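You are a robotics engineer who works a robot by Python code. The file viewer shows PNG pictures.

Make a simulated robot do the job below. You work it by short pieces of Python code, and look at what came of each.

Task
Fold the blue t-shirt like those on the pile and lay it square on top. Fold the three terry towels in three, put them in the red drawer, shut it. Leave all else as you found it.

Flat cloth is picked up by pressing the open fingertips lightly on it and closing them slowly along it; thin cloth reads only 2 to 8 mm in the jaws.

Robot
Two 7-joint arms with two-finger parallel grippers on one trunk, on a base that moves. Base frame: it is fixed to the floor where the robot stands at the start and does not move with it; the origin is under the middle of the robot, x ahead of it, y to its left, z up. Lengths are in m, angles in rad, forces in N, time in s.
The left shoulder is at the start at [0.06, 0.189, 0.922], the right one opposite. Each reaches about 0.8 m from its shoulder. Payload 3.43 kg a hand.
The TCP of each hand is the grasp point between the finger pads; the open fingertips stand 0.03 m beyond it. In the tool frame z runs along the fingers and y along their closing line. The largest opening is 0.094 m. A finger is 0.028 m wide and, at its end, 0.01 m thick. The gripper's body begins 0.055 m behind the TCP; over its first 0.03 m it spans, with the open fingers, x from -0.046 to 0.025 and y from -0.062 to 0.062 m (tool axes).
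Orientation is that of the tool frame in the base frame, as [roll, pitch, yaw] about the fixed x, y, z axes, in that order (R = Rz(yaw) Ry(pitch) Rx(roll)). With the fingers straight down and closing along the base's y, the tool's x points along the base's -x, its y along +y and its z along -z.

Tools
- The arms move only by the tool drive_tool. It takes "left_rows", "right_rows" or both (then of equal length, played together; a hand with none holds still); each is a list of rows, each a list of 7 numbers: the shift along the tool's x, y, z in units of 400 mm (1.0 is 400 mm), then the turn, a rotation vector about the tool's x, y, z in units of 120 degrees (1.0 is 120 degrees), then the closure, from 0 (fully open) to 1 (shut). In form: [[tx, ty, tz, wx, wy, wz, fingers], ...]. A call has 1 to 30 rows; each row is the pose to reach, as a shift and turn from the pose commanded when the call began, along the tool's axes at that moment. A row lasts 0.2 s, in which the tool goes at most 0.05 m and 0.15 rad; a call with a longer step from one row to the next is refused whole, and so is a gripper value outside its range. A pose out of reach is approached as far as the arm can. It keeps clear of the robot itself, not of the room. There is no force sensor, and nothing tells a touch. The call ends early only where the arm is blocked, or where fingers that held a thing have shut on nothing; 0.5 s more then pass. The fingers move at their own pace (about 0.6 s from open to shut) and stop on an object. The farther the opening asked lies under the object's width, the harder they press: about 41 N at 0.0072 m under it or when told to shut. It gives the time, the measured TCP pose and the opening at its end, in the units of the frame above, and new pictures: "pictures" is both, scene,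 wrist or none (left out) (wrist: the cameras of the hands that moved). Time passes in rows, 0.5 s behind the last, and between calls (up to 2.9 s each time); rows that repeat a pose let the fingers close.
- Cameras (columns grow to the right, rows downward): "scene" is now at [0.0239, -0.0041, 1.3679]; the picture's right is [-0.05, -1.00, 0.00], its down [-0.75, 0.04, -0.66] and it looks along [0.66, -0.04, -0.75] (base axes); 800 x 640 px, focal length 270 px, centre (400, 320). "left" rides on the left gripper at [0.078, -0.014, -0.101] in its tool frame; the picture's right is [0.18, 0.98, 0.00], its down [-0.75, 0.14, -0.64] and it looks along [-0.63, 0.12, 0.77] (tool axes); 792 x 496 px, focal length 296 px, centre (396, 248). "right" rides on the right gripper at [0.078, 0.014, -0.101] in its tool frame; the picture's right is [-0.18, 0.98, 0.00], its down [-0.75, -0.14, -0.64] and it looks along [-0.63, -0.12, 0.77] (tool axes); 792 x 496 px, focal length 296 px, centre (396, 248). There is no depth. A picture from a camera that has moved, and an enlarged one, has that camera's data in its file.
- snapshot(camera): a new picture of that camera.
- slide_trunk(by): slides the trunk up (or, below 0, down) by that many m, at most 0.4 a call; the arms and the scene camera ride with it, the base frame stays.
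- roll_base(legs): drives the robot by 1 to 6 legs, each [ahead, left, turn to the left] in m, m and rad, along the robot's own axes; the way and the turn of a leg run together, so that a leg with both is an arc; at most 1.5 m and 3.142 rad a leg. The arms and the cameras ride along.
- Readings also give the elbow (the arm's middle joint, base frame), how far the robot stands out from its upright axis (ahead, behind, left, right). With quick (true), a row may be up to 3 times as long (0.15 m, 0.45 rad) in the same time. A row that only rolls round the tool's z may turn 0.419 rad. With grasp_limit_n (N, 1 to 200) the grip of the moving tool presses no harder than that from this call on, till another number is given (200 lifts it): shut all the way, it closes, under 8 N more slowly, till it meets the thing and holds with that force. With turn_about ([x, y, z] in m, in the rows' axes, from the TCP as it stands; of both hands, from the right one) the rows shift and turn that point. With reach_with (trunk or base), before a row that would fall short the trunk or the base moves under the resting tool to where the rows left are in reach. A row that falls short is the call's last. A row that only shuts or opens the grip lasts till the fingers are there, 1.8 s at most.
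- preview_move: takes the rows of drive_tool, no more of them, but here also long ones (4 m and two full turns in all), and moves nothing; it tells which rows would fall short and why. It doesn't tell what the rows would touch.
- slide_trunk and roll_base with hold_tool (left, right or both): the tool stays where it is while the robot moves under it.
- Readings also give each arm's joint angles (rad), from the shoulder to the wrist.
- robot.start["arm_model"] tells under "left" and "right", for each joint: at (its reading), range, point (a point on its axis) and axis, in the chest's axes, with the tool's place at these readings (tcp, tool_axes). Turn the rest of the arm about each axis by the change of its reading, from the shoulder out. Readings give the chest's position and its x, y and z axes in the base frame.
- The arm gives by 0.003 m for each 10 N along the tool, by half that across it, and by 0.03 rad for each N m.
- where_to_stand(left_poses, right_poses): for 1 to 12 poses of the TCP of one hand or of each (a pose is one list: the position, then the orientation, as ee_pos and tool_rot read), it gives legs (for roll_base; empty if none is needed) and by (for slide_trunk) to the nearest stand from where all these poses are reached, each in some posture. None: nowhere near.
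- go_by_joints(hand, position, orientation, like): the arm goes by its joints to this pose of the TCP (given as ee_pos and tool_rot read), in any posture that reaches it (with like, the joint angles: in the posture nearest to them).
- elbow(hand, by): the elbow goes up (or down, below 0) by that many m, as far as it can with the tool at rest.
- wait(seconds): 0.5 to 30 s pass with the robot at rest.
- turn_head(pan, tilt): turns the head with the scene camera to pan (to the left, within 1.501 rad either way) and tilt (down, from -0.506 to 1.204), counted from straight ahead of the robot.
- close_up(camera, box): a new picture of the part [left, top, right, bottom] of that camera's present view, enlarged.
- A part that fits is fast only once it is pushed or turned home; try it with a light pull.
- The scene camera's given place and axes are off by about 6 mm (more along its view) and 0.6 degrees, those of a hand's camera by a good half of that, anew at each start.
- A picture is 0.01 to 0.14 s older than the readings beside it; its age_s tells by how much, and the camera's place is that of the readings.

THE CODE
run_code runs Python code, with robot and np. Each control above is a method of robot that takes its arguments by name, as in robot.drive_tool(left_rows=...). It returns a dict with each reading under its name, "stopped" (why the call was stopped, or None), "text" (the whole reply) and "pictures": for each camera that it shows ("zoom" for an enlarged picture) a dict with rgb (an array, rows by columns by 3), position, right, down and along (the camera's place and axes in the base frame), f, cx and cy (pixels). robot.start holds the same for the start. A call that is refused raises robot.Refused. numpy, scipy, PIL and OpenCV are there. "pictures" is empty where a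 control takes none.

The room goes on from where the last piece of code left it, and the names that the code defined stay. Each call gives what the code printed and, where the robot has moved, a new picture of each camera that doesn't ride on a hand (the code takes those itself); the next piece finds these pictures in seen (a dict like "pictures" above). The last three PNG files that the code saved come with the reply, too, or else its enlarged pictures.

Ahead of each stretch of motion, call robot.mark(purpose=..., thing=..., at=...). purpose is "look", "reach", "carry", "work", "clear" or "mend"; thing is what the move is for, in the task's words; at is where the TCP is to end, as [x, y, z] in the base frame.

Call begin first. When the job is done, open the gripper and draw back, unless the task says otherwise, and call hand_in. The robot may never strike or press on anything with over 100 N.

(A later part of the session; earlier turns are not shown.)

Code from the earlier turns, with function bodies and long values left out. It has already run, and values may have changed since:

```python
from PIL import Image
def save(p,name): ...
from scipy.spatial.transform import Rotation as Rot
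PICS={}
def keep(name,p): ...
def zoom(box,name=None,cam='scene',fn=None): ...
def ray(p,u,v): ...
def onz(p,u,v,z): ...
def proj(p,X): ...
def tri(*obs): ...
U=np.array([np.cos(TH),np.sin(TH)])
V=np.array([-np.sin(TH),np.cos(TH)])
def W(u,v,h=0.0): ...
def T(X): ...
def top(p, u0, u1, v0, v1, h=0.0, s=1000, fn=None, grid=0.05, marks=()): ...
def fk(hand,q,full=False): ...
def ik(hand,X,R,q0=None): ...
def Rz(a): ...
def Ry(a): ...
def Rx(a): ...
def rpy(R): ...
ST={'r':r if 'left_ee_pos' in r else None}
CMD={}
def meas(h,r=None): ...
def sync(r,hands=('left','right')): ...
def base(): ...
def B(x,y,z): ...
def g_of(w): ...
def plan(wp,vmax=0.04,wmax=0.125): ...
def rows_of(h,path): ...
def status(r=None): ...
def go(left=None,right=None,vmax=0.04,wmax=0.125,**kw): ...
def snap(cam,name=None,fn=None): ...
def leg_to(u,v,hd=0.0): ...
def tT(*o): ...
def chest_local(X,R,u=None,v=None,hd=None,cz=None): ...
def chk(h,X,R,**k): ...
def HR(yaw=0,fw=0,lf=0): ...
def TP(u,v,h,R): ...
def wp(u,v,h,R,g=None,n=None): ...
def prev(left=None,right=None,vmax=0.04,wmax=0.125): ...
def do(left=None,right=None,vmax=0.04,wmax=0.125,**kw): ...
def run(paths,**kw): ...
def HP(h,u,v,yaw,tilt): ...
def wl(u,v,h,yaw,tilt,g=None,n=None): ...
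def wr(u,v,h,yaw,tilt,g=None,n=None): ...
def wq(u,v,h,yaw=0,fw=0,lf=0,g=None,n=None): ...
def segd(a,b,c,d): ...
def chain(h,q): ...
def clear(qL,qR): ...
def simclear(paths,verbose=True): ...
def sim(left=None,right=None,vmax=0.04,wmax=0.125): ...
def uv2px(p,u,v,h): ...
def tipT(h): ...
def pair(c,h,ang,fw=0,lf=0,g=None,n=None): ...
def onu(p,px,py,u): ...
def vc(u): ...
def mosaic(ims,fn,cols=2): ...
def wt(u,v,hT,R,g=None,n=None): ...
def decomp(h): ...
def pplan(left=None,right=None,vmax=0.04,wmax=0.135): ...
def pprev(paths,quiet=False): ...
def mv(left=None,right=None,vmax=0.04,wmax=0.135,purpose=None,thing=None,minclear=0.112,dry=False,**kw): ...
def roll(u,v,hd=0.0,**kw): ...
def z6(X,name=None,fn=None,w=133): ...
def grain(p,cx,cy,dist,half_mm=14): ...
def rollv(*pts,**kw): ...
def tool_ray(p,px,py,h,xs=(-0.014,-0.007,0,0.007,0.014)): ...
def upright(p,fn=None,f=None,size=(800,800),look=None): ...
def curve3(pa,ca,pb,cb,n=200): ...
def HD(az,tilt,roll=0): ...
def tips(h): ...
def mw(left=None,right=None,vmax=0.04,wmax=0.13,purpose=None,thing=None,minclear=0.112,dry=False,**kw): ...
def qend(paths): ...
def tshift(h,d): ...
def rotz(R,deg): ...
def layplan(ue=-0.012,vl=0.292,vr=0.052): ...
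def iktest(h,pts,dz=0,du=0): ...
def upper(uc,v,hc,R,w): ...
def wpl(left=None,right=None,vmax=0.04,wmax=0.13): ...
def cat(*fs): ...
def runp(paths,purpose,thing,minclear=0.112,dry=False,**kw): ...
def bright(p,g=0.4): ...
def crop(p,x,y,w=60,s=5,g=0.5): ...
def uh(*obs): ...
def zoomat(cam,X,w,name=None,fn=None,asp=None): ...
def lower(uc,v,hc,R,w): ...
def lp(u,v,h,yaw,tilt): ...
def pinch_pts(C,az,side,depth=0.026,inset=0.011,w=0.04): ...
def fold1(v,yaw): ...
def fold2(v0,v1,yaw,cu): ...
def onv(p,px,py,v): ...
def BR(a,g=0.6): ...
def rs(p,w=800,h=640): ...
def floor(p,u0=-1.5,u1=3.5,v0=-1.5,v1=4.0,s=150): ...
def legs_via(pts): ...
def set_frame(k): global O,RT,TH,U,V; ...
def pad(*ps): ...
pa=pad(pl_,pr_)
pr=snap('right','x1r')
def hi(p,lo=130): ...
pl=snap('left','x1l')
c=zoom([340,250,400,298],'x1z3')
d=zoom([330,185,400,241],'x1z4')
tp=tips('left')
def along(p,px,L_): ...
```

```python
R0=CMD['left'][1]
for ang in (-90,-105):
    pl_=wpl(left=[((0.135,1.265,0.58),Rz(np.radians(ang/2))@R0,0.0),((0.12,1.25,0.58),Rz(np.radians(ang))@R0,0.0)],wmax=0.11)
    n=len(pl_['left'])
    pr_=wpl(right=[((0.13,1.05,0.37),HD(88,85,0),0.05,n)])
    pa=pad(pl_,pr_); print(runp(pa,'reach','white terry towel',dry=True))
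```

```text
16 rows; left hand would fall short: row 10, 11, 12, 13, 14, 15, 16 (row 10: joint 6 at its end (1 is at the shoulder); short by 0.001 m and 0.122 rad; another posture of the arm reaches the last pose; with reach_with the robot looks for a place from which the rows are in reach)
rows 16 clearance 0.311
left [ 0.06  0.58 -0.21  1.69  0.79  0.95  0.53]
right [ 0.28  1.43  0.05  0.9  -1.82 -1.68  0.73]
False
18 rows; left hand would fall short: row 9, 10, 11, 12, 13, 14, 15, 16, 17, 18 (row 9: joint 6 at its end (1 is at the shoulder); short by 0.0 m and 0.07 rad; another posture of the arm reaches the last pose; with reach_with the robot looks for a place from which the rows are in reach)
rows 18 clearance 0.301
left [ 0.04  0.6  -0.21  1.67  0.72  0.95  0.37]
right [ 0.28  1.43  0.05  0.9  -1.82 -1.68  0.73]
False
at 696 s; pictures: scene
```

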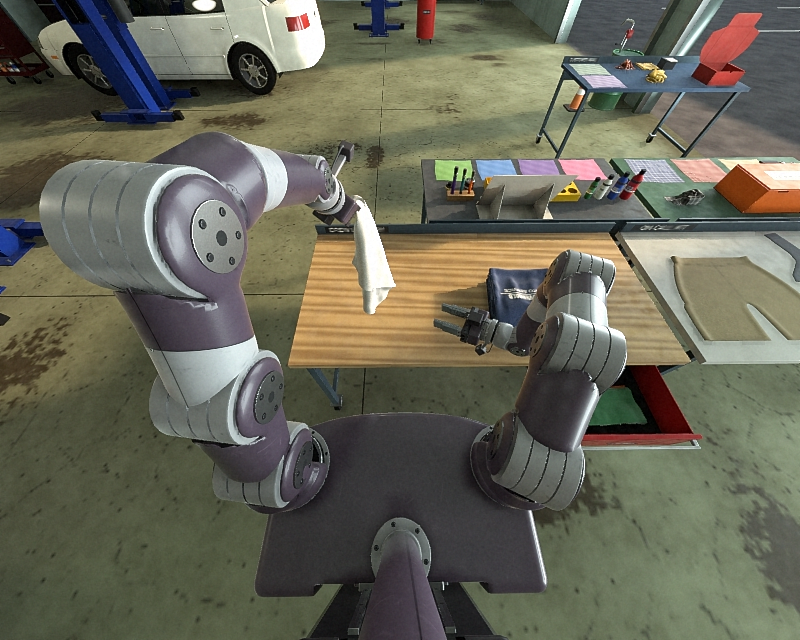

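```python
def qpath(h,p,q=None,cz=None):
    q=np.array(ST['r'][h+'_joint angles']) if q is None else q; worst=0; Q=[]
    for a in p:
        q,e,er=ik(h,*chest_local(a[0],a[1],cz=cz),q); worst=max(worst,e+0.2*er); Q.append(q)
    Q=np.array(Q); return round(worst,4),np.round(Q[-1],2),round(float(np.abs(np.diff(Q,axis=0)).max()),2)
for tip in [(0.06,1.22,0.51),(0.03,1.20,0.51),(0.08,1.25,0.51)]:
    for dt in (0,12,25):
        ax=np.cross([0,0,-1.0],R0[:,2]); ax/=np.linalg.norm(ax); R1=Rot.from_rotvec(ax*np.radians(dt)).as_matrix()@R0
        t0=tips('left'); mid=0.5*(t0+np.array(tip))
        pl_=wpl(left=[(mid,Rz(np.radians(-8))@R1,0.0),(tip,Rz(np.radians(-50))@R1,0.0),(tip,Rz(np.radians(-95))@R1,0.0)],wmax=0.11)
        print(tip,dt,qpath('left',pl_['left']),pprev(pl_,True))
```

```text
(0.06, 1.22, 0.51) 0 (np.float64(0.0745), array([ 0.02,  0.61, -0.21,  1.87,  0.81,  0.95,  0.36]), 0.43) False
(0.06, 1.22, 0.51) 12 (np.float64(0.1013), array([ 0.06,  0.63, -0.21,  1.93,  0.99,  0.95,  0.21]), 1.35) False
(0.06, 1.22, 0.51) 25 (np.float64(0.0754), array([ 0.22,  0.91, -0.21,  1.76, -2.01, -1.5 ,  3.  ]), 0.6) False
(0.03, 1.2, 0.51) 0 (np.float64(0.0617), array([-0.02,  0.56, -0.21,  1.95,  0.83,  0.95,  0.35]), 0.83) False
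(0.03, 1.2, 0.51) 12 (np.float64(0.078), array([ 0.15,  0.74, -0.21,  1.95, -2.05, -1.28,  3.  ]), 0.59) False
(0.03, 1.2, 0.51) 25 (np.float64(0.0605), array([ 0.18,  0.86, -0.21,  1.87, -2.  , -1.46,  3.  ]), 0.46) False
(0.08, 1.25, 0.51) 0 (np.float64(0.0873), array([ 0.07,  0.64, -0.21,  1.82,  0.78,  0.95,  0.33]), 0.53) False
(0.08, 1.25, 0.51) 12 (np.float64(0.1145), array([ 0.11,  0.66, -0.21,  1.88,  0.96,  0.95,  0.21]), 0.97) False
(0.08, 1.25, 0.51) 25 (np.float64(0.0865), array([ 0.27,  0.96, -0.21,  1.66, -2.04, -1.54,  3.  ]), 0.66) False
at 696 s; pictures: scene
```

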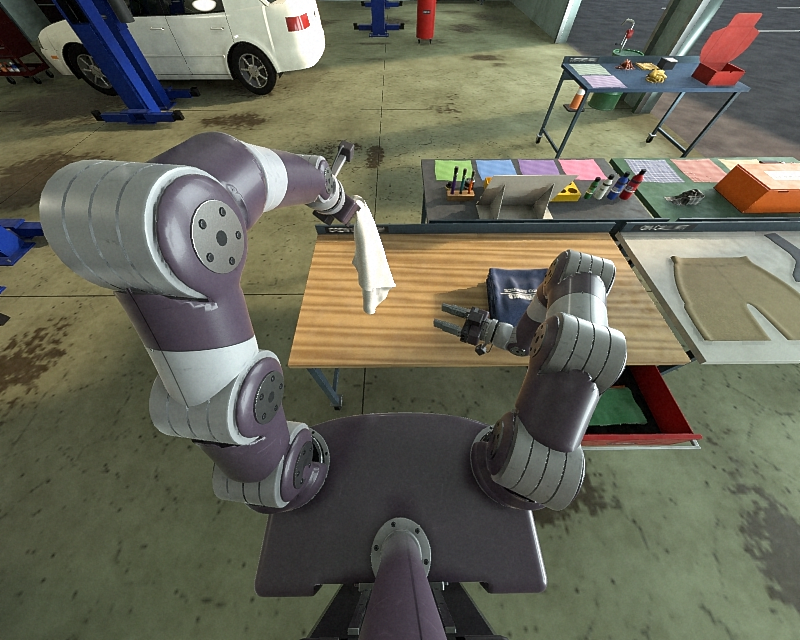

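```python
def plan_sw(yaw,tilt,ang,tip):
    def part2():
        R1=CMD['left'][1]; t1=tips('left')
        return wpl(left=[(0.5*(t1+np.array(tip)),Rz(np.radians(ang/2))@R1,0.0),(tip,Rz(np.radians(ang))@R1,0.0)],wmax=0.12)
    return cat(lambda: pplan(left=[(0.13,1.26,0.555,yaw,tilt,0)],wmax=0.12),part2)
for yaw,tilt,ang,tip in [(100,66,-100,(0.08,1.22,0.55)),(100,66,-110,(0.05,1.20,0.55)),(90,70,-100,(0.08,1.24,0.55))]:
    pl_=plan_sw(yaw,tilt,ang,tip); n=len(pl_['left'])
    pr_=wpl(right=[((0.10,1.0,0.35),HD(88,85,0),0.05,n)])
    pa=pad(pl_,pr_); print(yaw,tilt,ang,qpath('left',pa['left']),qpath('right',pa['right']),pprev(pa),simclear(pa,False),n)
```

```text
100 66 -100 (np.float64(0.0), array([ 0.15,  1.03, -0.19,  1.16, -2.17, -1.79,  2.89]), 0.31) (np.float64(0.0), array([ 0.39,  1.45,  0.07,  0.93, -1.91, -1.73,  0.65]), 0.06) True 0.346 23
100 66 -110 (np.float64(0.0), array([ 0.09,  1.03, -0.2 ,  1.16, -2.23, -1.87,  2.83]), 0.33) (np.float64(0.0), array([ 0.39,  1.45,  0.07,  0.93, -1.91, -1.73,  0.65]), 0.06) True 0.331 23
90 70 -100 (np.float64(0.0001), array([ 0.2 ,  1.11, -0.27,  1.17, -2.13, -1.86,  2.69]), 0.27) (np.float64(0.0), array([ 0.39,  1.45,  0.07,  0.93, -1.91, -1.73,  0.65]), 0.05) True 0.357 25
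at 696 s; pictures: scene
```

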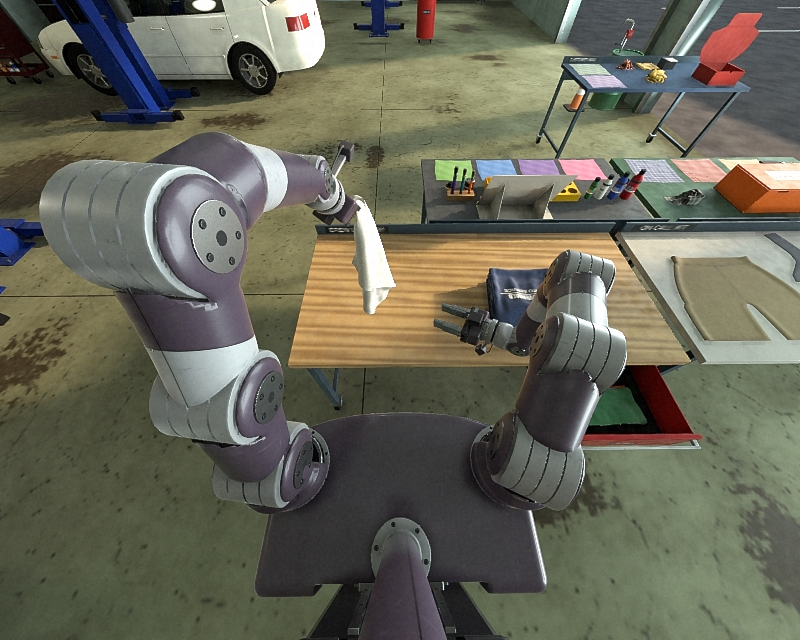

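```python
mv(left=[(0.13,1.26,0.555,100,66,0)],purpose='work',thing='white terry towel')
c=zoomat('scene',W(0.14,1.24,0.35),170,'x2z','x2z.png')
pr=snap('right','x2r'); PICS['x2ru']=upright(pr); pl=snap('left','x2l'); PICS['x2lu']=upright(pl)
mosaic([PICS['x2ru']['rgb'],PICS['x2lu']['rgb']],'x2w.png')
```

```text
rows 7 clearance 0.359
left T [0.1031 1.2668 0.5721] err [0.7 2.  0.4] rot err 0.002 w 0.0046 q [-0.147, 0.19, 0.148, 2.189, -0.03, -0.536, 1.934]
right T [0.0059 1.0135 0.3341] err [-0.3 -0.2 -0.1] rot err 0.004 w 0.0505 q [0.421, 0.974, 0.492, 1.702, -1.508, -1.436, -0.028]
t 698.8 base T [-0.4405  1.1591] hd -0.013 chest z 1.3597 stop None
at 701 s; pictures: scene, x2z.png, x2w.png
```

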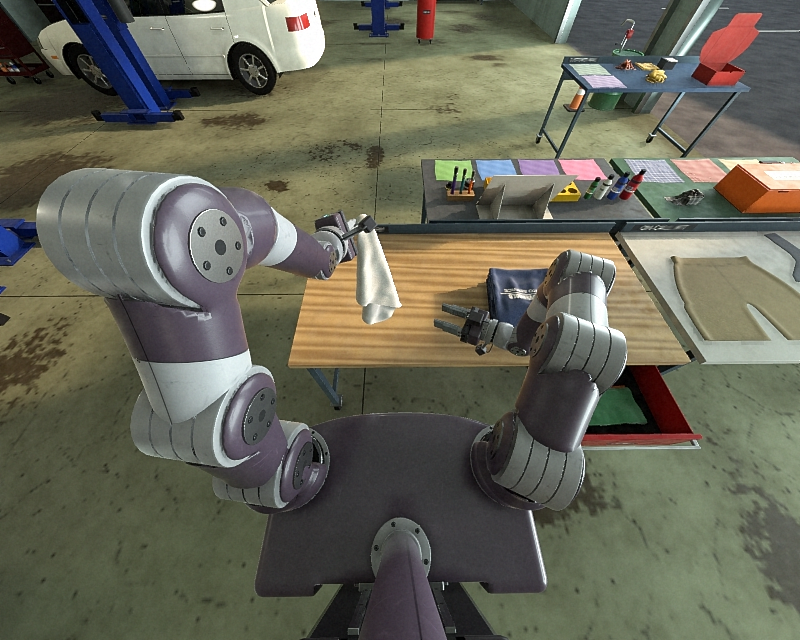

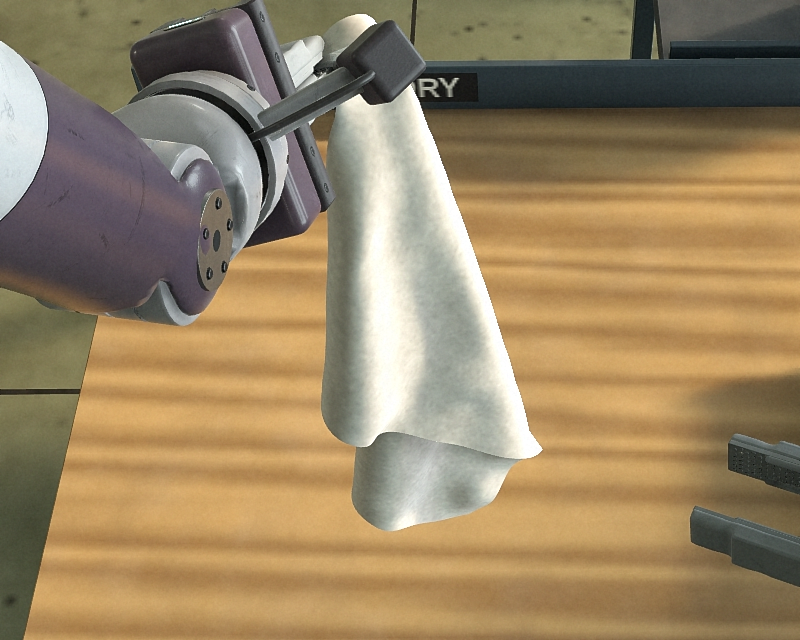

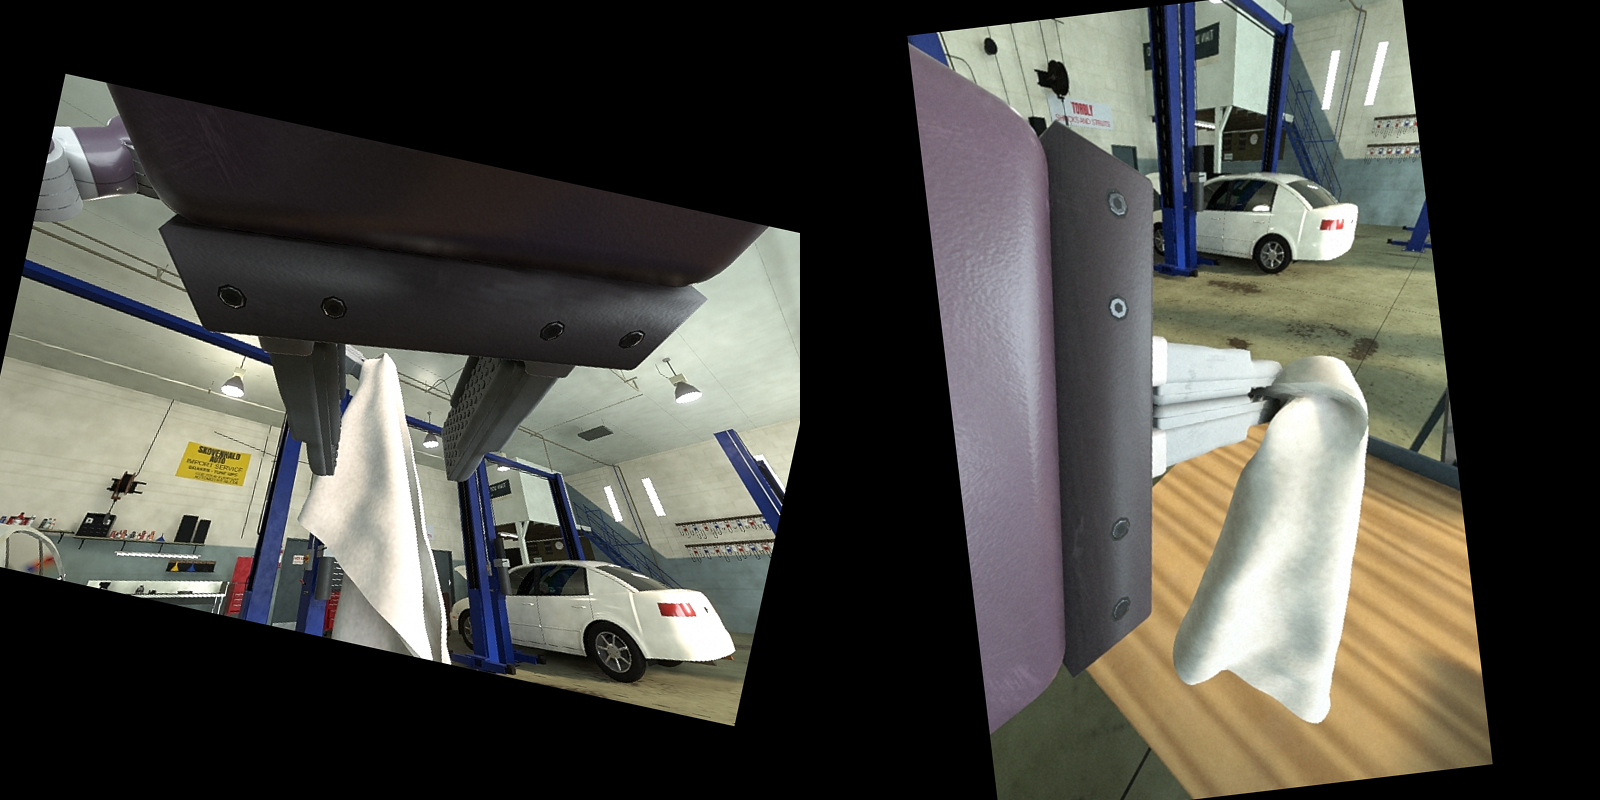

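```python
R1=CMD['left'][1]; t1=tips('left'); tip=np.array((0.08,1.23,0.555)); ang=-105
pl_=wpl(left=[(0.5*(t1+tip),Rz(np.radians(ang/2))@R1,0.0),(tip,Rz(np.radians(ang))@R1,0.0)],wmax=0.12); n=len(pl_['left'])
pr_=wpl(right=[((0.08,1.01,0.31),HD(86,80,0),0.05,n)])
pa=pad(pl_,pr_); runp(pa,'work','white terry towel')
c=zoomat('scene',W(0.08,1.2,0.35),170,'x3z','x3z.png')
pr=snap('right','x3r'); PICS['x3ru']=upright(pr); pl=snap('left','x3l'); PICS['x3lu']=upright(pl)
mosaic([PICS['x3ru']['rgb'],PICS['x3lu']['rgb']],'x3w.png')
```

```text
rows 16 clearance 0.36
left T [0.0915 1.2576 0.5683] err [0.6 2.6 1.1] rot err 0.004 w 0.0042 q [0.157, 1.073, -0.18, 1.018, -2.197, -1.909, 2.904]
right T [0.0768 0.9809 0.3159] err [-1.   0.7  0.7] rot err 0.003 w 0.0505 q [0.394, 1.358, 0.164, 1.093, -1.944, -1.581, 0.496]
t 706.1 base T [-0.4405  1.1591] hd -0.013 chest z 1.3598 stop None
at 708 s; pictures: scene, x3z.png, x3w.png
```

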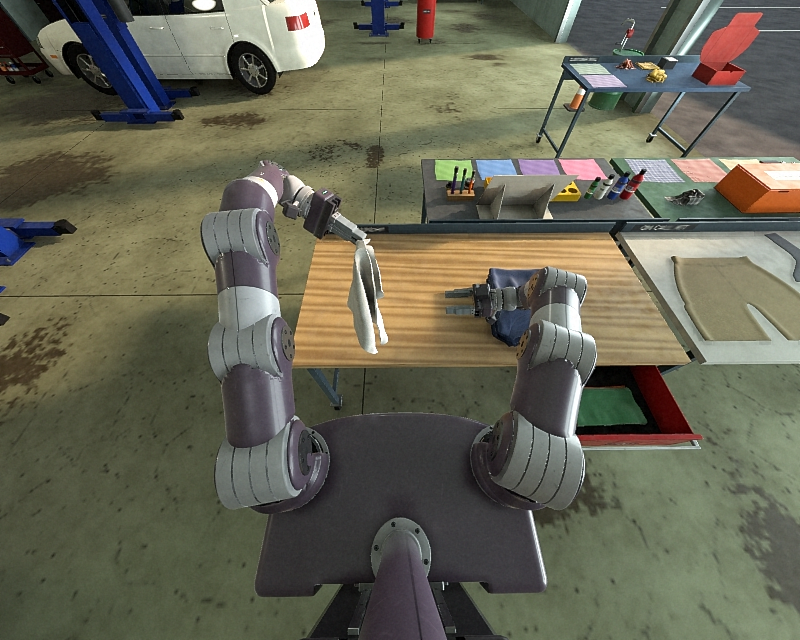

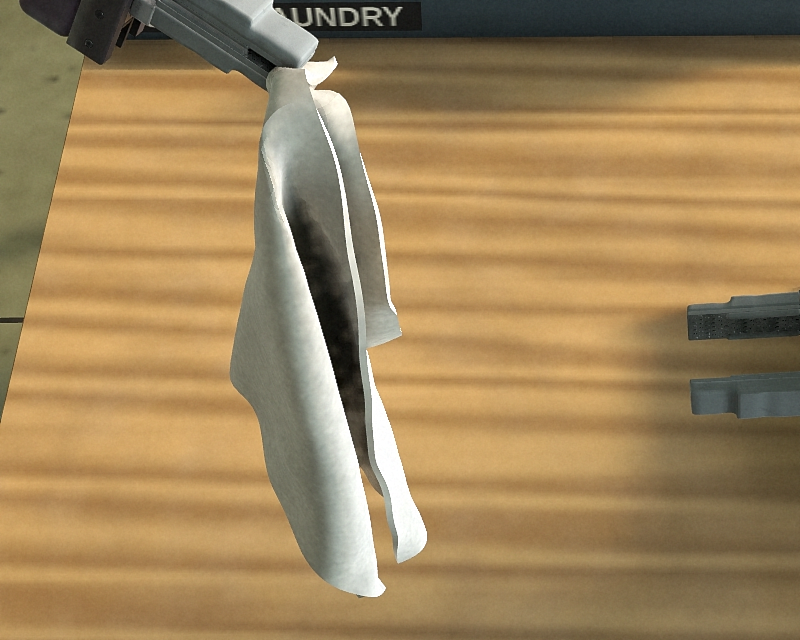

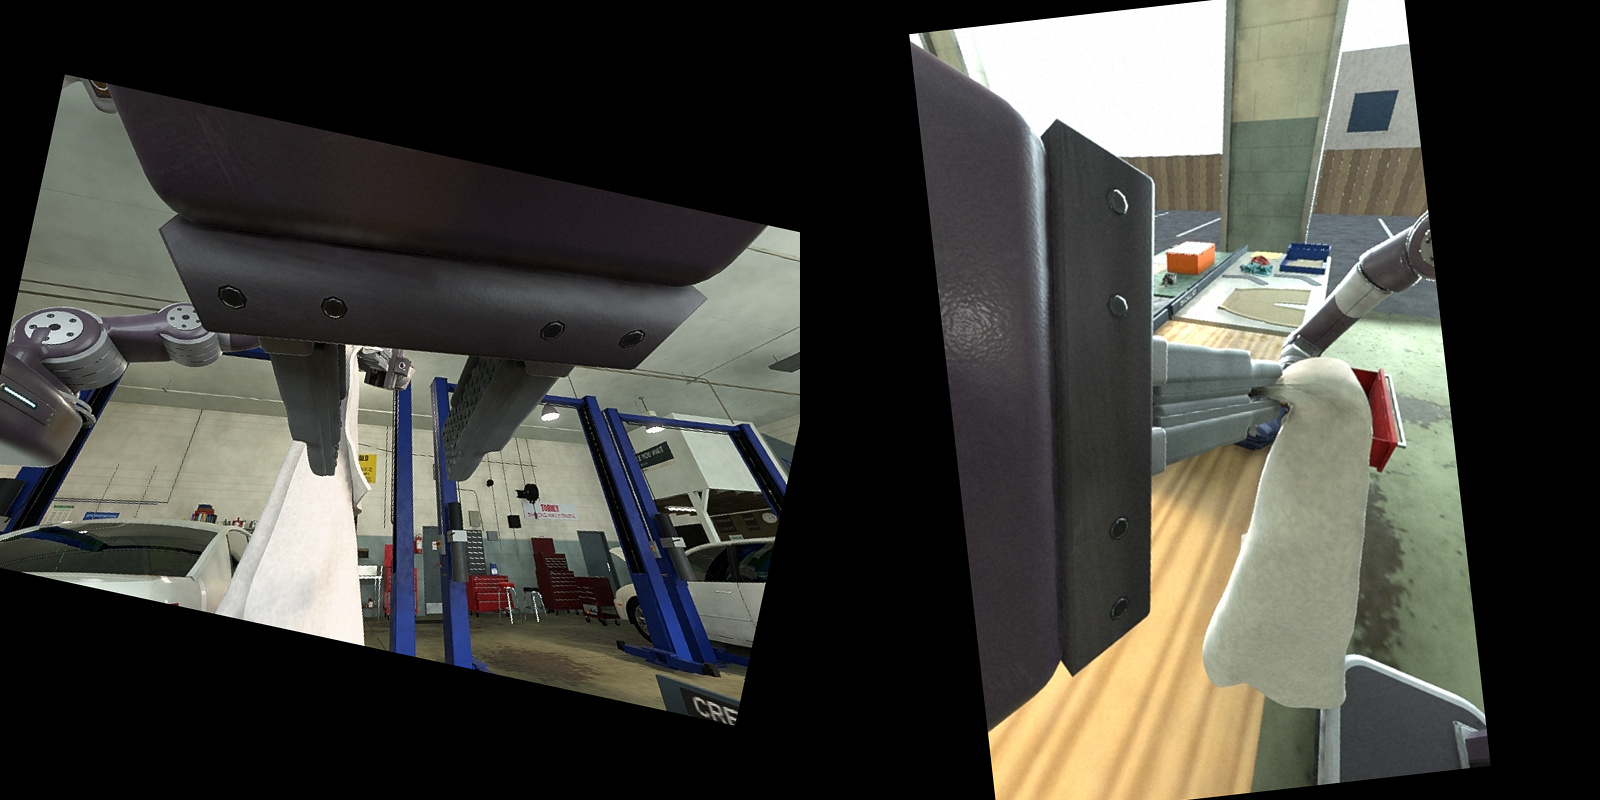

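```python
c=zoom([358,268,408,308],'x3z2')
Bp,e=tT((PICS['x3ru'],369,489),(PICS['x3z'],401,335)); print(Bp,e,np.linalg.norm(Bp-tips('left')))
q=proj(PICS['x3r'],W(*Bp)); d=zoom([q[0]-64,q[1]-30,q[0]+64,q[1]+50],'x3r2','right'); print(q)
im=np.asarray(d['rgb'])[::-1,::-1].astype(np.uint8)
mosaic([np.asarray(c['rgb']).astype(np.uint8),np.asarray(Image.fromarray(im).resize((800,640)))],'m1.png')
```

```text
[0.0889 1.2018 0.3283] [0.0023, 0.0023] 0.2285920394906828
[409.0808 152.8539]
at 711 s; pictures: m1.png
```

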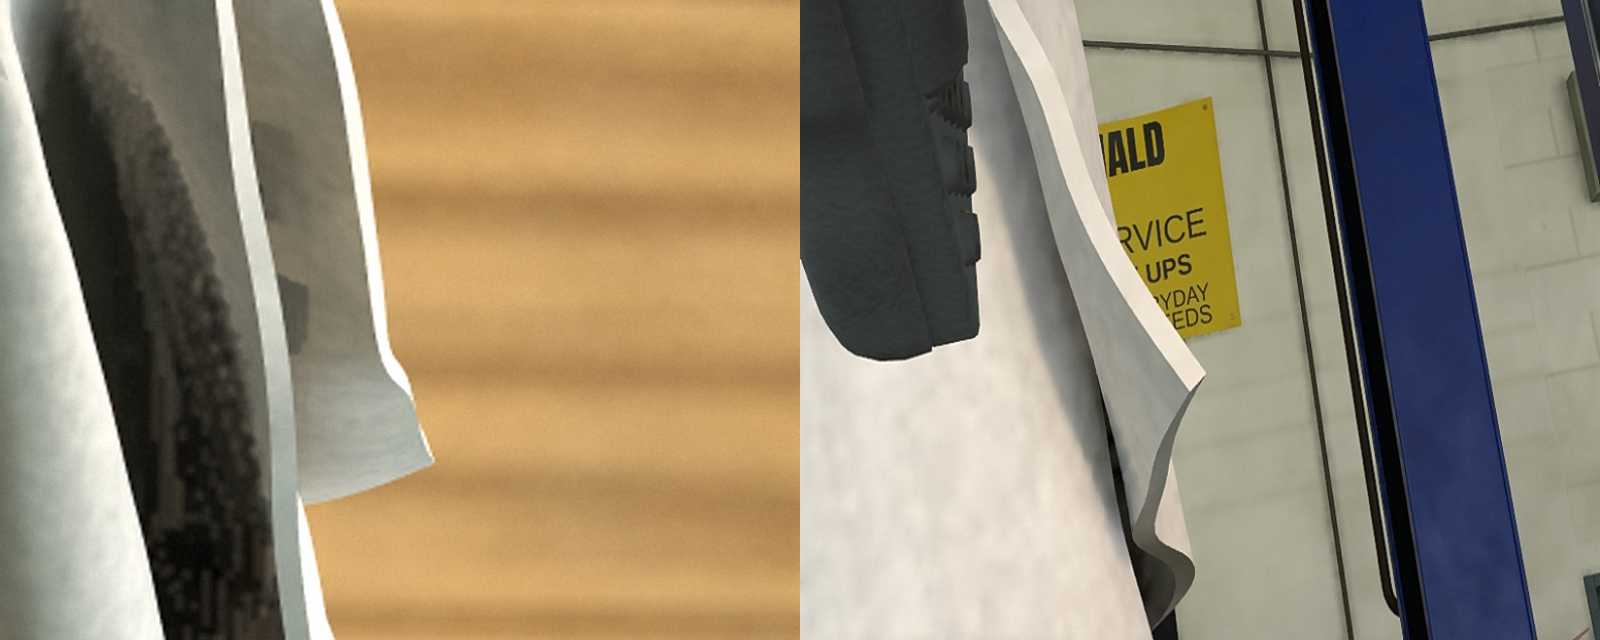

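```python
print(tT((PICS['x3r2'],391,203),(PICS['x3z2'],434,462)))
print(tT((PICS['x3r2'],792-310*0.99,496-240*0.775),(PICS['x3z2'],388,360)))
RB=HD(88,77,0)
mw(right=[((0.082,1.168,0.344),RB,0.04)],purpose='reach',thing='white terry towel')
c=zoomat('scene',W(0.088,1.2,0.335),55,'x4z')
d=zoom([296,70,496,195],'x4r','right')
im=np.asarray(d['rgb']).astype(np.uint8)
mosaic([np.asarray(c['rgb']).astype(np.uint8),np.vstack([np.hstack([im,np.zeros((496,8,3),np.uint8)]),np.zeros((144,800,3),np.uint8)])],'m1.png')
```

```text
(array([0.0886, 1.1992, 0.3287]), [0.0015, 0.0015])
(array([0.0814, 1.2079, 0.3576]), [0.006, 0.006])
rows 5 clearance 0.25
left T [0.0923 1.2576 0.5677] err [1.4 2.4 0.5] rot err 0.005 w 0.0042 q [0.157, 1.073, -0.18, 1.016, -2.196, -1.909, 2.906]
right T [0.0807 1.1394 0.3509] err [-0.1  0.7  0.2] rot err 0.003 w 0.0395 q [0.054, 1.127, 0.251, 1.312, -1.696, -1.381, 0.456]
t 712.6 base T [-0.4405  1.1591] hd -0.013 chest z 1.3597 stop None
at 714 s; pictures: scene, m1.png
```

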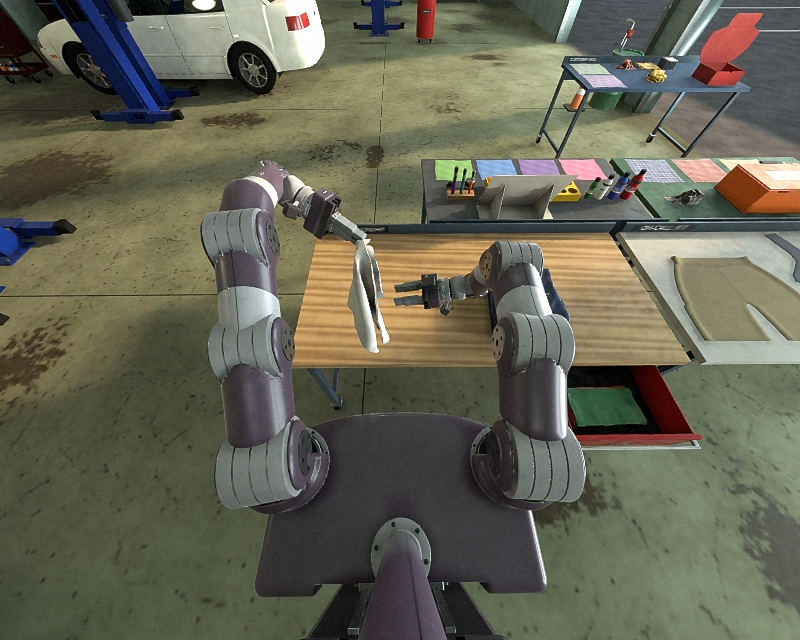

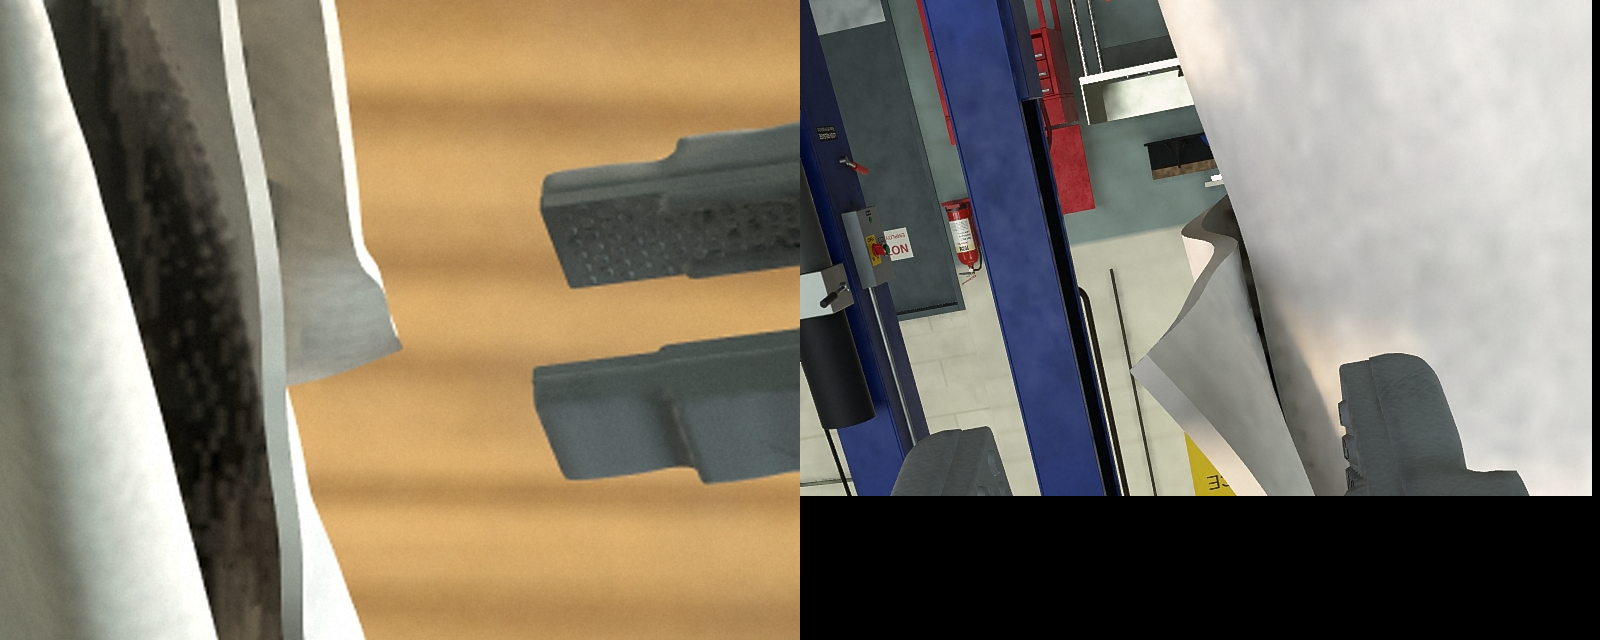

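```python
s=PICS['x4z']; w=PICS['x4r']
Bc,e=tT((w,332,372),(s,402,348)); print('B',Bc,e)
f1,e1=tT((w,541,365),(s,565,478)); f2,e2=tT((w,190,428),(s,570,288)); print(f1,e1,f2,e2)
X,R=meas('right',ST['r']); wd=ST['r']['right_width']
print([T(X+R@np.array([0.014,sy*wd/2,0.03])) for sy in (-1,1)])
mid=0.5*(f1+f2); d=Bc-mid; dW=np.r_[d[0]*U+d[1]*V,d[2]]; print('B from lower tip edge, tool axes',R.T@dW)
print(tT((w,332,372),(PICS['x3r2'],391,203)))
```

```text
B [0.0899 1.2012 0.3283] [0.0024, 0.0024]
[0.0588 1.1666 0.3249] [0.0031, 0.0031] [0.1045 1.1657 0.3268] [0.0004, 0.0004]
[array([0.1013, 1.1649, 0.3305]), array([0.0619, 1.1662, 0.3306])]
B from lower tip edge, tool axes [-0.0103 -0.007   0.0339]
(array([0.0878, 1.1776, 0.3252]), [0.0004, 0.0004])
at 714 s; pictures: none, as the robot has not moved
```

```python
t=tips('right'); R=CMD['right'][1]
def tadd(t,R,d):
    w=R@np.array(d); return t+np.array([w[:2]@U,w[:2]@V,w[2]])
g=tadd(t,R,(-0.006,-0.002,0.047)); print(g)
mw(right=[(tadd(t,R,(-0.005,-0.003,0.025)),R,0.035,2),(g,R,0.035,2),(g,R,0.0,4),(None,None,0.0,1)],purpose='reach',thing='white terry towel')
c=zoomat('scene',W(0.088,1.2,0.335),70,'x5z')
d=zoom([296,70,496,195],'x5r','right')
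im=np.asarray(d['rgb']).astype(np.uint8)
mosaic([np.asarray(c['rgb']).astype(np.uint8),np.vstack([np.hstack([im,np.zeros((496,8,3),np.uint8)]),np.zeros((144,800,3),np.uint8)])],'m1.png')
```

```text
[0.0856 1.215  0.3393]
rows 9 clearance 0.236
left T [0.0922 1.2582 0.5677] err [1.4 3.  0.5] rot err 0.005 w 0.0042 q [0.157, 1.073, -0.18, 1.018, -2.196, -1.909, 2.906]
right T [0.0843 1.1866 0.346 ] err [-0.1  0.8 -0. ] rot err 0.003 w 0.0027 q [-0.049, 1.148, 0.25, 1.285, -1.609, -1.335, 0.468]
t 717.9 base T [-0.4405  1.1591] hd -0.013 chest z 1.3595 stop None
at 718 s; pictures: scene, m1.png
```

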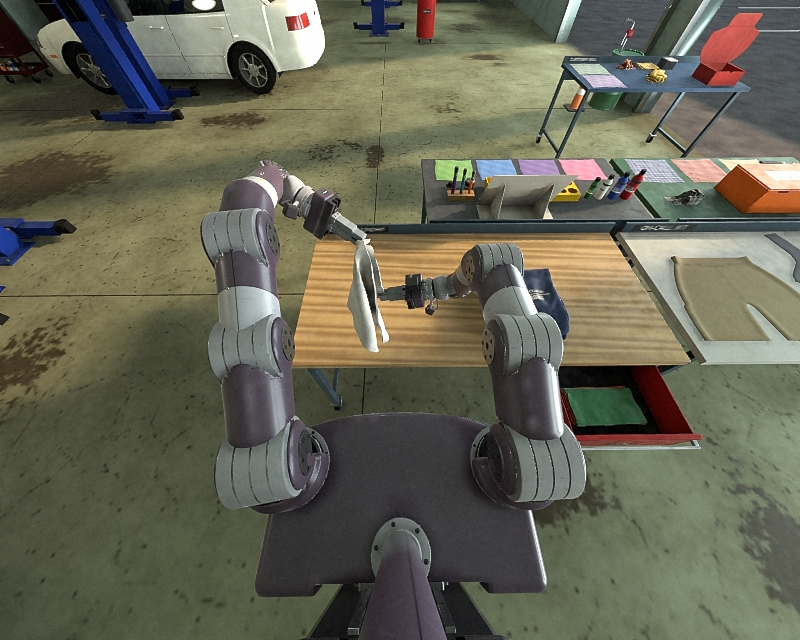

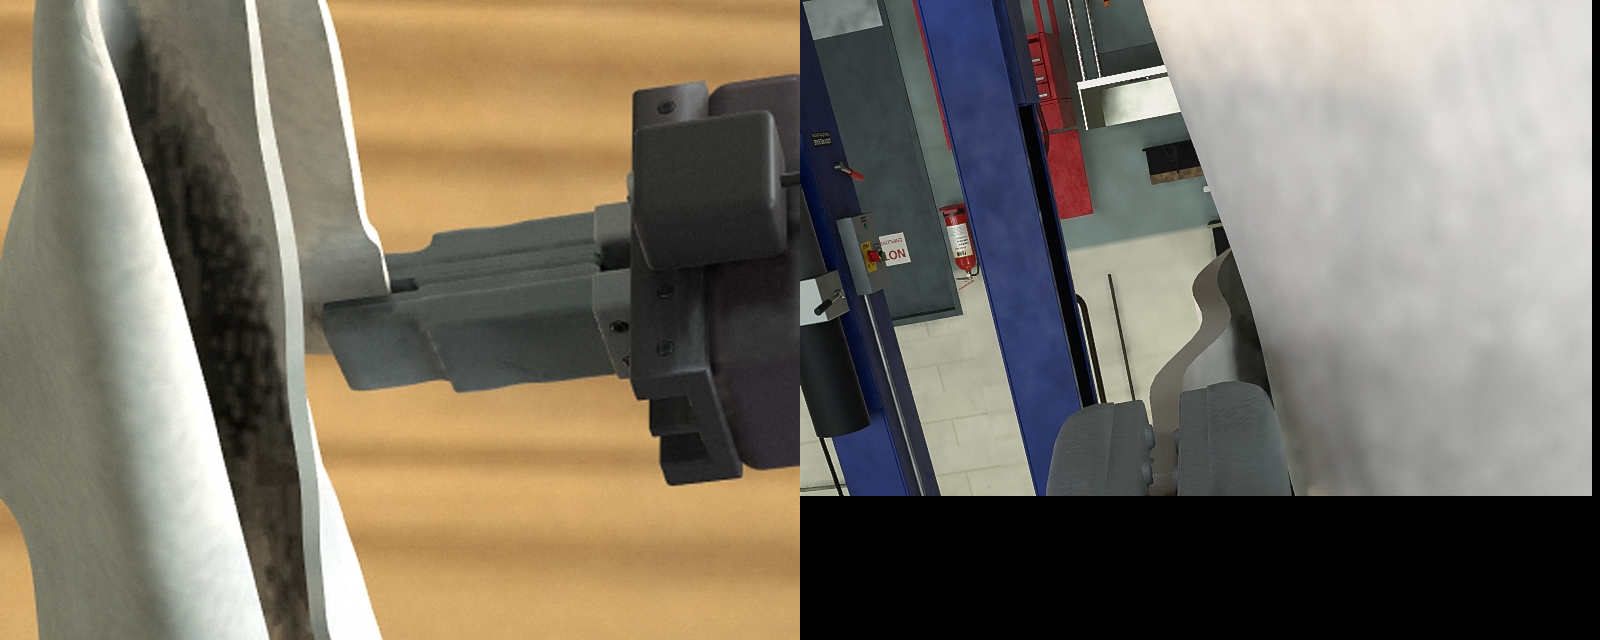

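```python
from scipy.spatial.transform import Slerp
def sl(Ra,Rb,f): return Slerp([0,1],Rot.from_matrix([Ra,Rb]))(f).as_matrix()
RL0=CMD['left'][1]; RR0=CMD['right'][1]; RR1=HP('right',0.10,1.11,90,58)
Lk=[(0.08,1.27,0.55),(0.085,1.30,0.515),(0.085,1.285,0.44),(0.08,1.25,0.395)]
Rk=[(0.088,1.135,0.385),(0.092,1.09,0.495),(0.10,1.11,0.555),(0.10,1.125,0.565)]
fs=[0.4,0.9,1,1]
pa=wpl(left=[(p,RL0,0.0) for p in Lk[:2]],right=[(p,sl(RR0,RR1,f),0.0) for p,f in zip(Rk[:2],fs)],vmax=0.03)
def tipd(pa): return np.round([np.linalg.norm((a[0]+0.03*a[1][:,2])-(b[0]+0.03*b[1][:,2])) for a,b in zip(pa['left'],pa['right'])],3)
print(tipd(pa),qpath('left',pa['left']),qpath('right',pa['right']),pprev(pa),simclear(pa,False))
```

```text
[0.214 0.213 0.213 0.214 0.213 0.212 0.21  0.209 0.208 0.209 0.211] (np.float64(0.0026), array([ 0.27,  1.25, -0.21,  0.87, -2.25, -2.  ,  2.85]), 0.02) (np.float64(0.0), array([-0.15,  0.04,  0.56,  1.96, -0.58, -0.43, -0.77]), 0.23) True 0.234
at 718 s; pictures: scene
```

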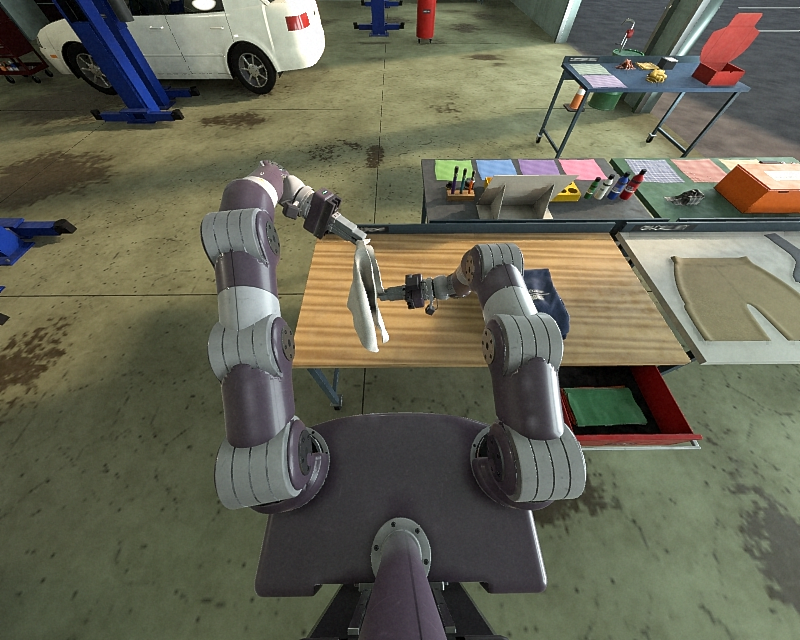

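```python
RL1=Rz(np.radians(15))@RL0
pa=wpl(left=[(p,sl(RL0,RL1,f),0.0) for p,f in zip(Lk[:2],(0.5,1))],right=[(p,sl(RR0,RR1,f),0.0) for p,f in zip(Rk[:2],fs)],vmax=0.03)
runp(pa,'work','white terry towel')
c=zoomat('scene',W(0.09,1.2,0.35),200,'x6z','x6z.png')
pr=snap('right','x6r'); PICS['x6ru']=upright(pr); pl=snap('left','x6l'); PICS['x6lu']=upright(pl)
mosaic([PICS['x6lu']['rgb'],PICS['x6ru']['rgb']],'x6w.png')
```

```text
rows 11 clearance 0.234
left T [0.089  1.3289 0.5284] err [-0.2  2.   1.2] rot err 0.003 w 0.0042 q [0.332, 0.979, -0.089, 1.232, -2.19, -1.73, 2.775]
right T [0.068  1.0807 0.5123] err [-1.1  1.1  0.4] rot err 0.004 w 0.0027 q [-0.15, 0.023, 0.559, 1.981, -0.576, -0.44, -0.775]
t 721.4 base T [-0.4405  1.1591] hd -0.013 chest z 1.3602 stop None
at 723 s; pictures: scene, x6z.png, x6w.png
```

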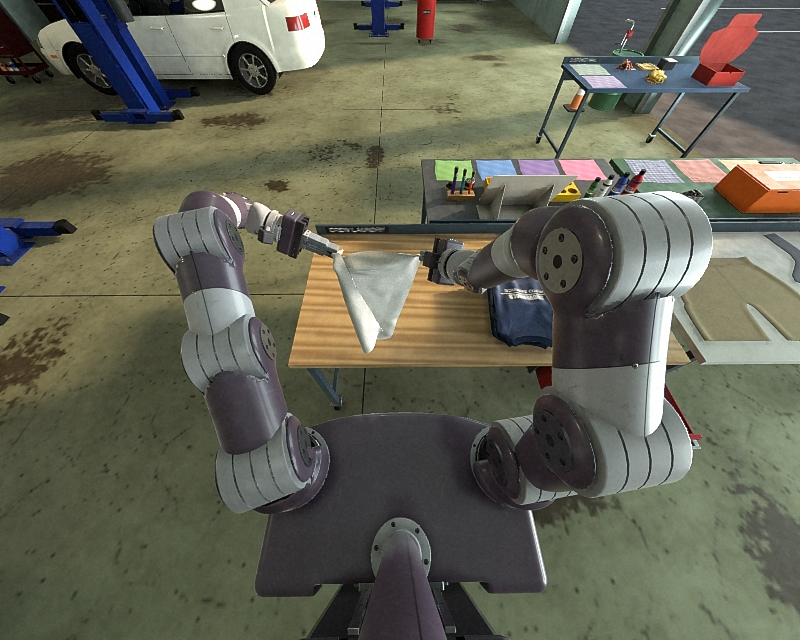

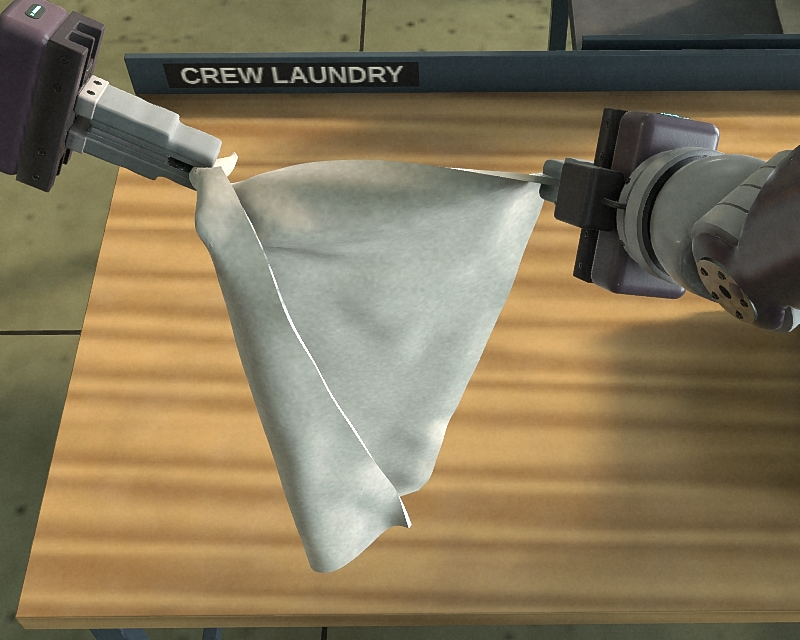

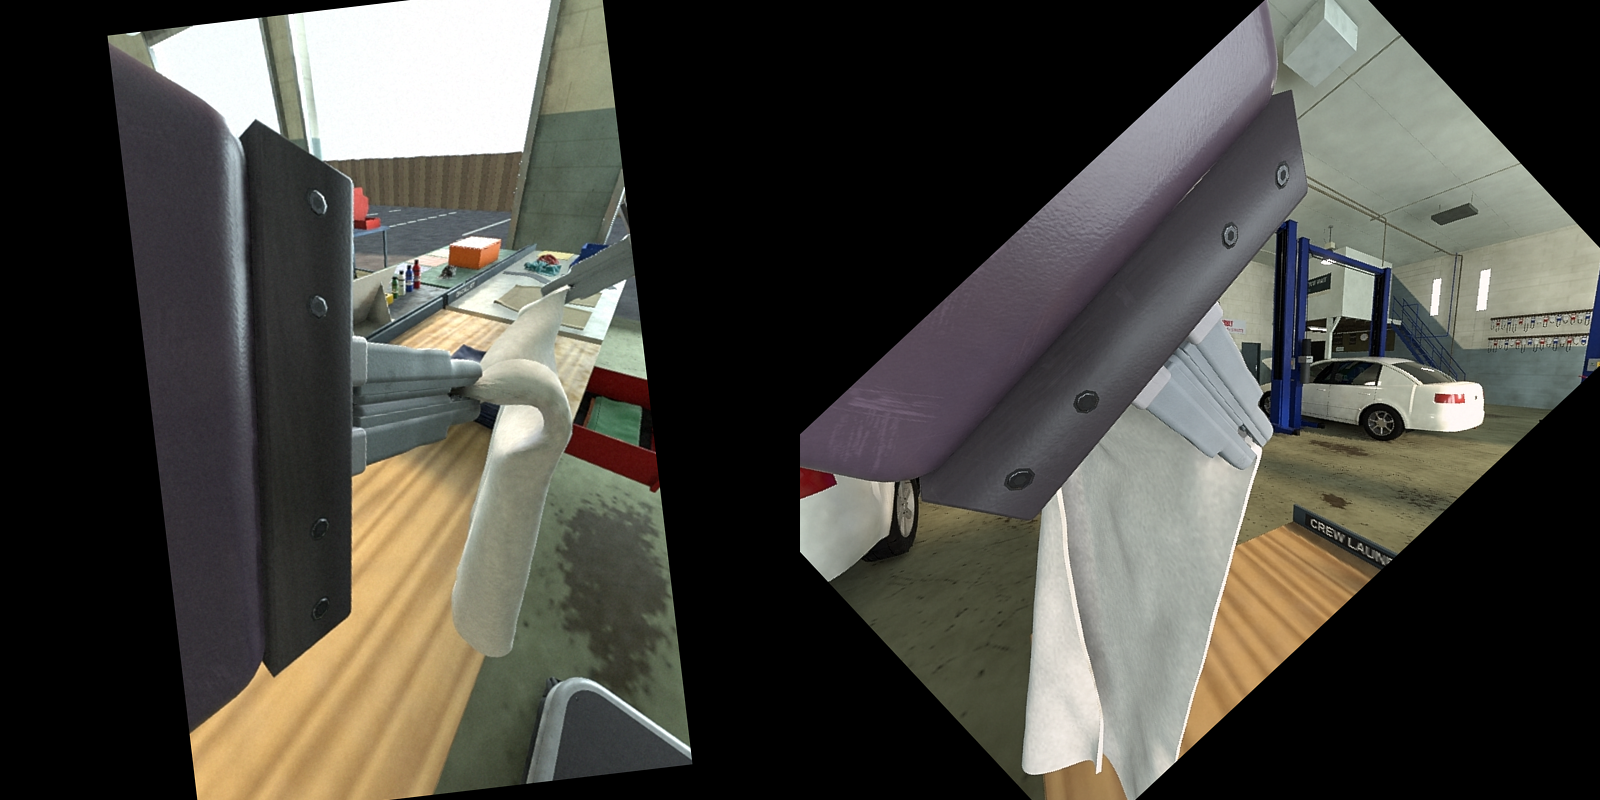

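```python
RL2=HD(-92,72,0)
def part1(): return wpl(left=[((0.085,1.285,0.44),RL1,0.0),((0.085,1.25,0.39),RL1,0.0)],right=[((0.10,1.11,0.555),RR1,0.0),((0.10,1.125,0.565),RR1,0.0)],vmax=0.03)
def part2():
    pl_=wpl(left=[((0.086,1.256,0.388),RL1,0.04,3),((0.088,1.30,0.385),RL1,0.045,2),((0.085,1.36,0.34),RL2,0.045)])
    return pad(pl_,{'right':[(CMD['right'][0],CMD['right'][1],1.0)]})
p1=part1(); print(tipd(p1)); pa=cat(part1,part2)
print(qpath('left',pa['left']),qpath('right',pa['right']),pprev(pa),simclear(pa,False),len(pa['left']))
```

```text
[0.203 0.205 0.21  0.213 0.215 0.216]
(np.float64(0.0), array([ 0.48,  1.36,  0.07,  0.96, -2.15, -1.66,  0.65]), 0.13) (np.float64(0.0), array([-0.34, -0.05,  0.49,  1.9 ,  0.19, -0.21, -1.45]), 0.29) True 0.239 26
at 725 s; pictures: scene
```

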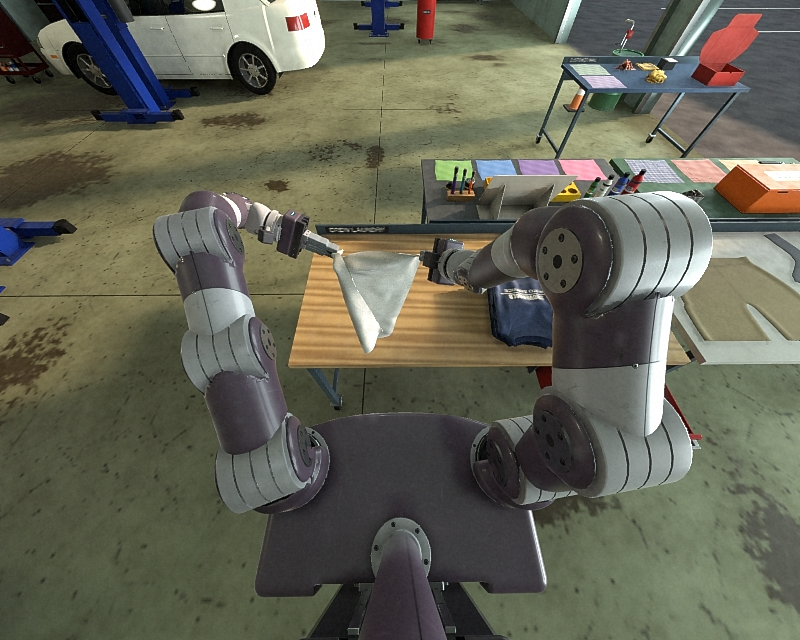

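```python
def part2():
    pl_=wpl(left=[((0.086,1.256,0.388),RL1,0.04,3),((0.088,1.29,0.385),RL1,0.045,2),((0.085,1.31,0.335),RL2,0.045)])
    return pad(pl_,{'right':[(CMD['right'][0],CMD['right'][1],1.0)]})
pa=cat(part1,part2); runp(pa,'work','white terry towel')
c=zoomat('scene',W(0.09,1.17,0.35),170,'x7z','x7z.png')
pr=snap('right','x7r'); PICS['x7ru']=upright(pr); pl=snap('left','x7l'); PICS['x7lu']=upright(pl)
mosaic([PICS['x7lu']['rgb'],PICS['x7ru']['rgb']],'x7w.png')
```

```text
rows 26 clearance 0.239
left T [0.0856 1.3408 0.345 ] err [0.1 2.3 0.7] rot err 0.004 w 0.046 q [0.391, 1.232, 0.232, 1.009, -2.087, -1.564, 0.6]
right T [0.0742 1.1187 0.5812] err [-1.1  1.1  0.3] rot err 0.003 w 0.0027 q [-0.344, -0.08, 0.517, 1.902, 0.195, -0.213, -1.45]
t 731.6 base T [-0.4405  1.1591] hd -0.013 chest z 1.3629 stop None
at 733 s; pictures: scene, x7z.png, x7w.png
```

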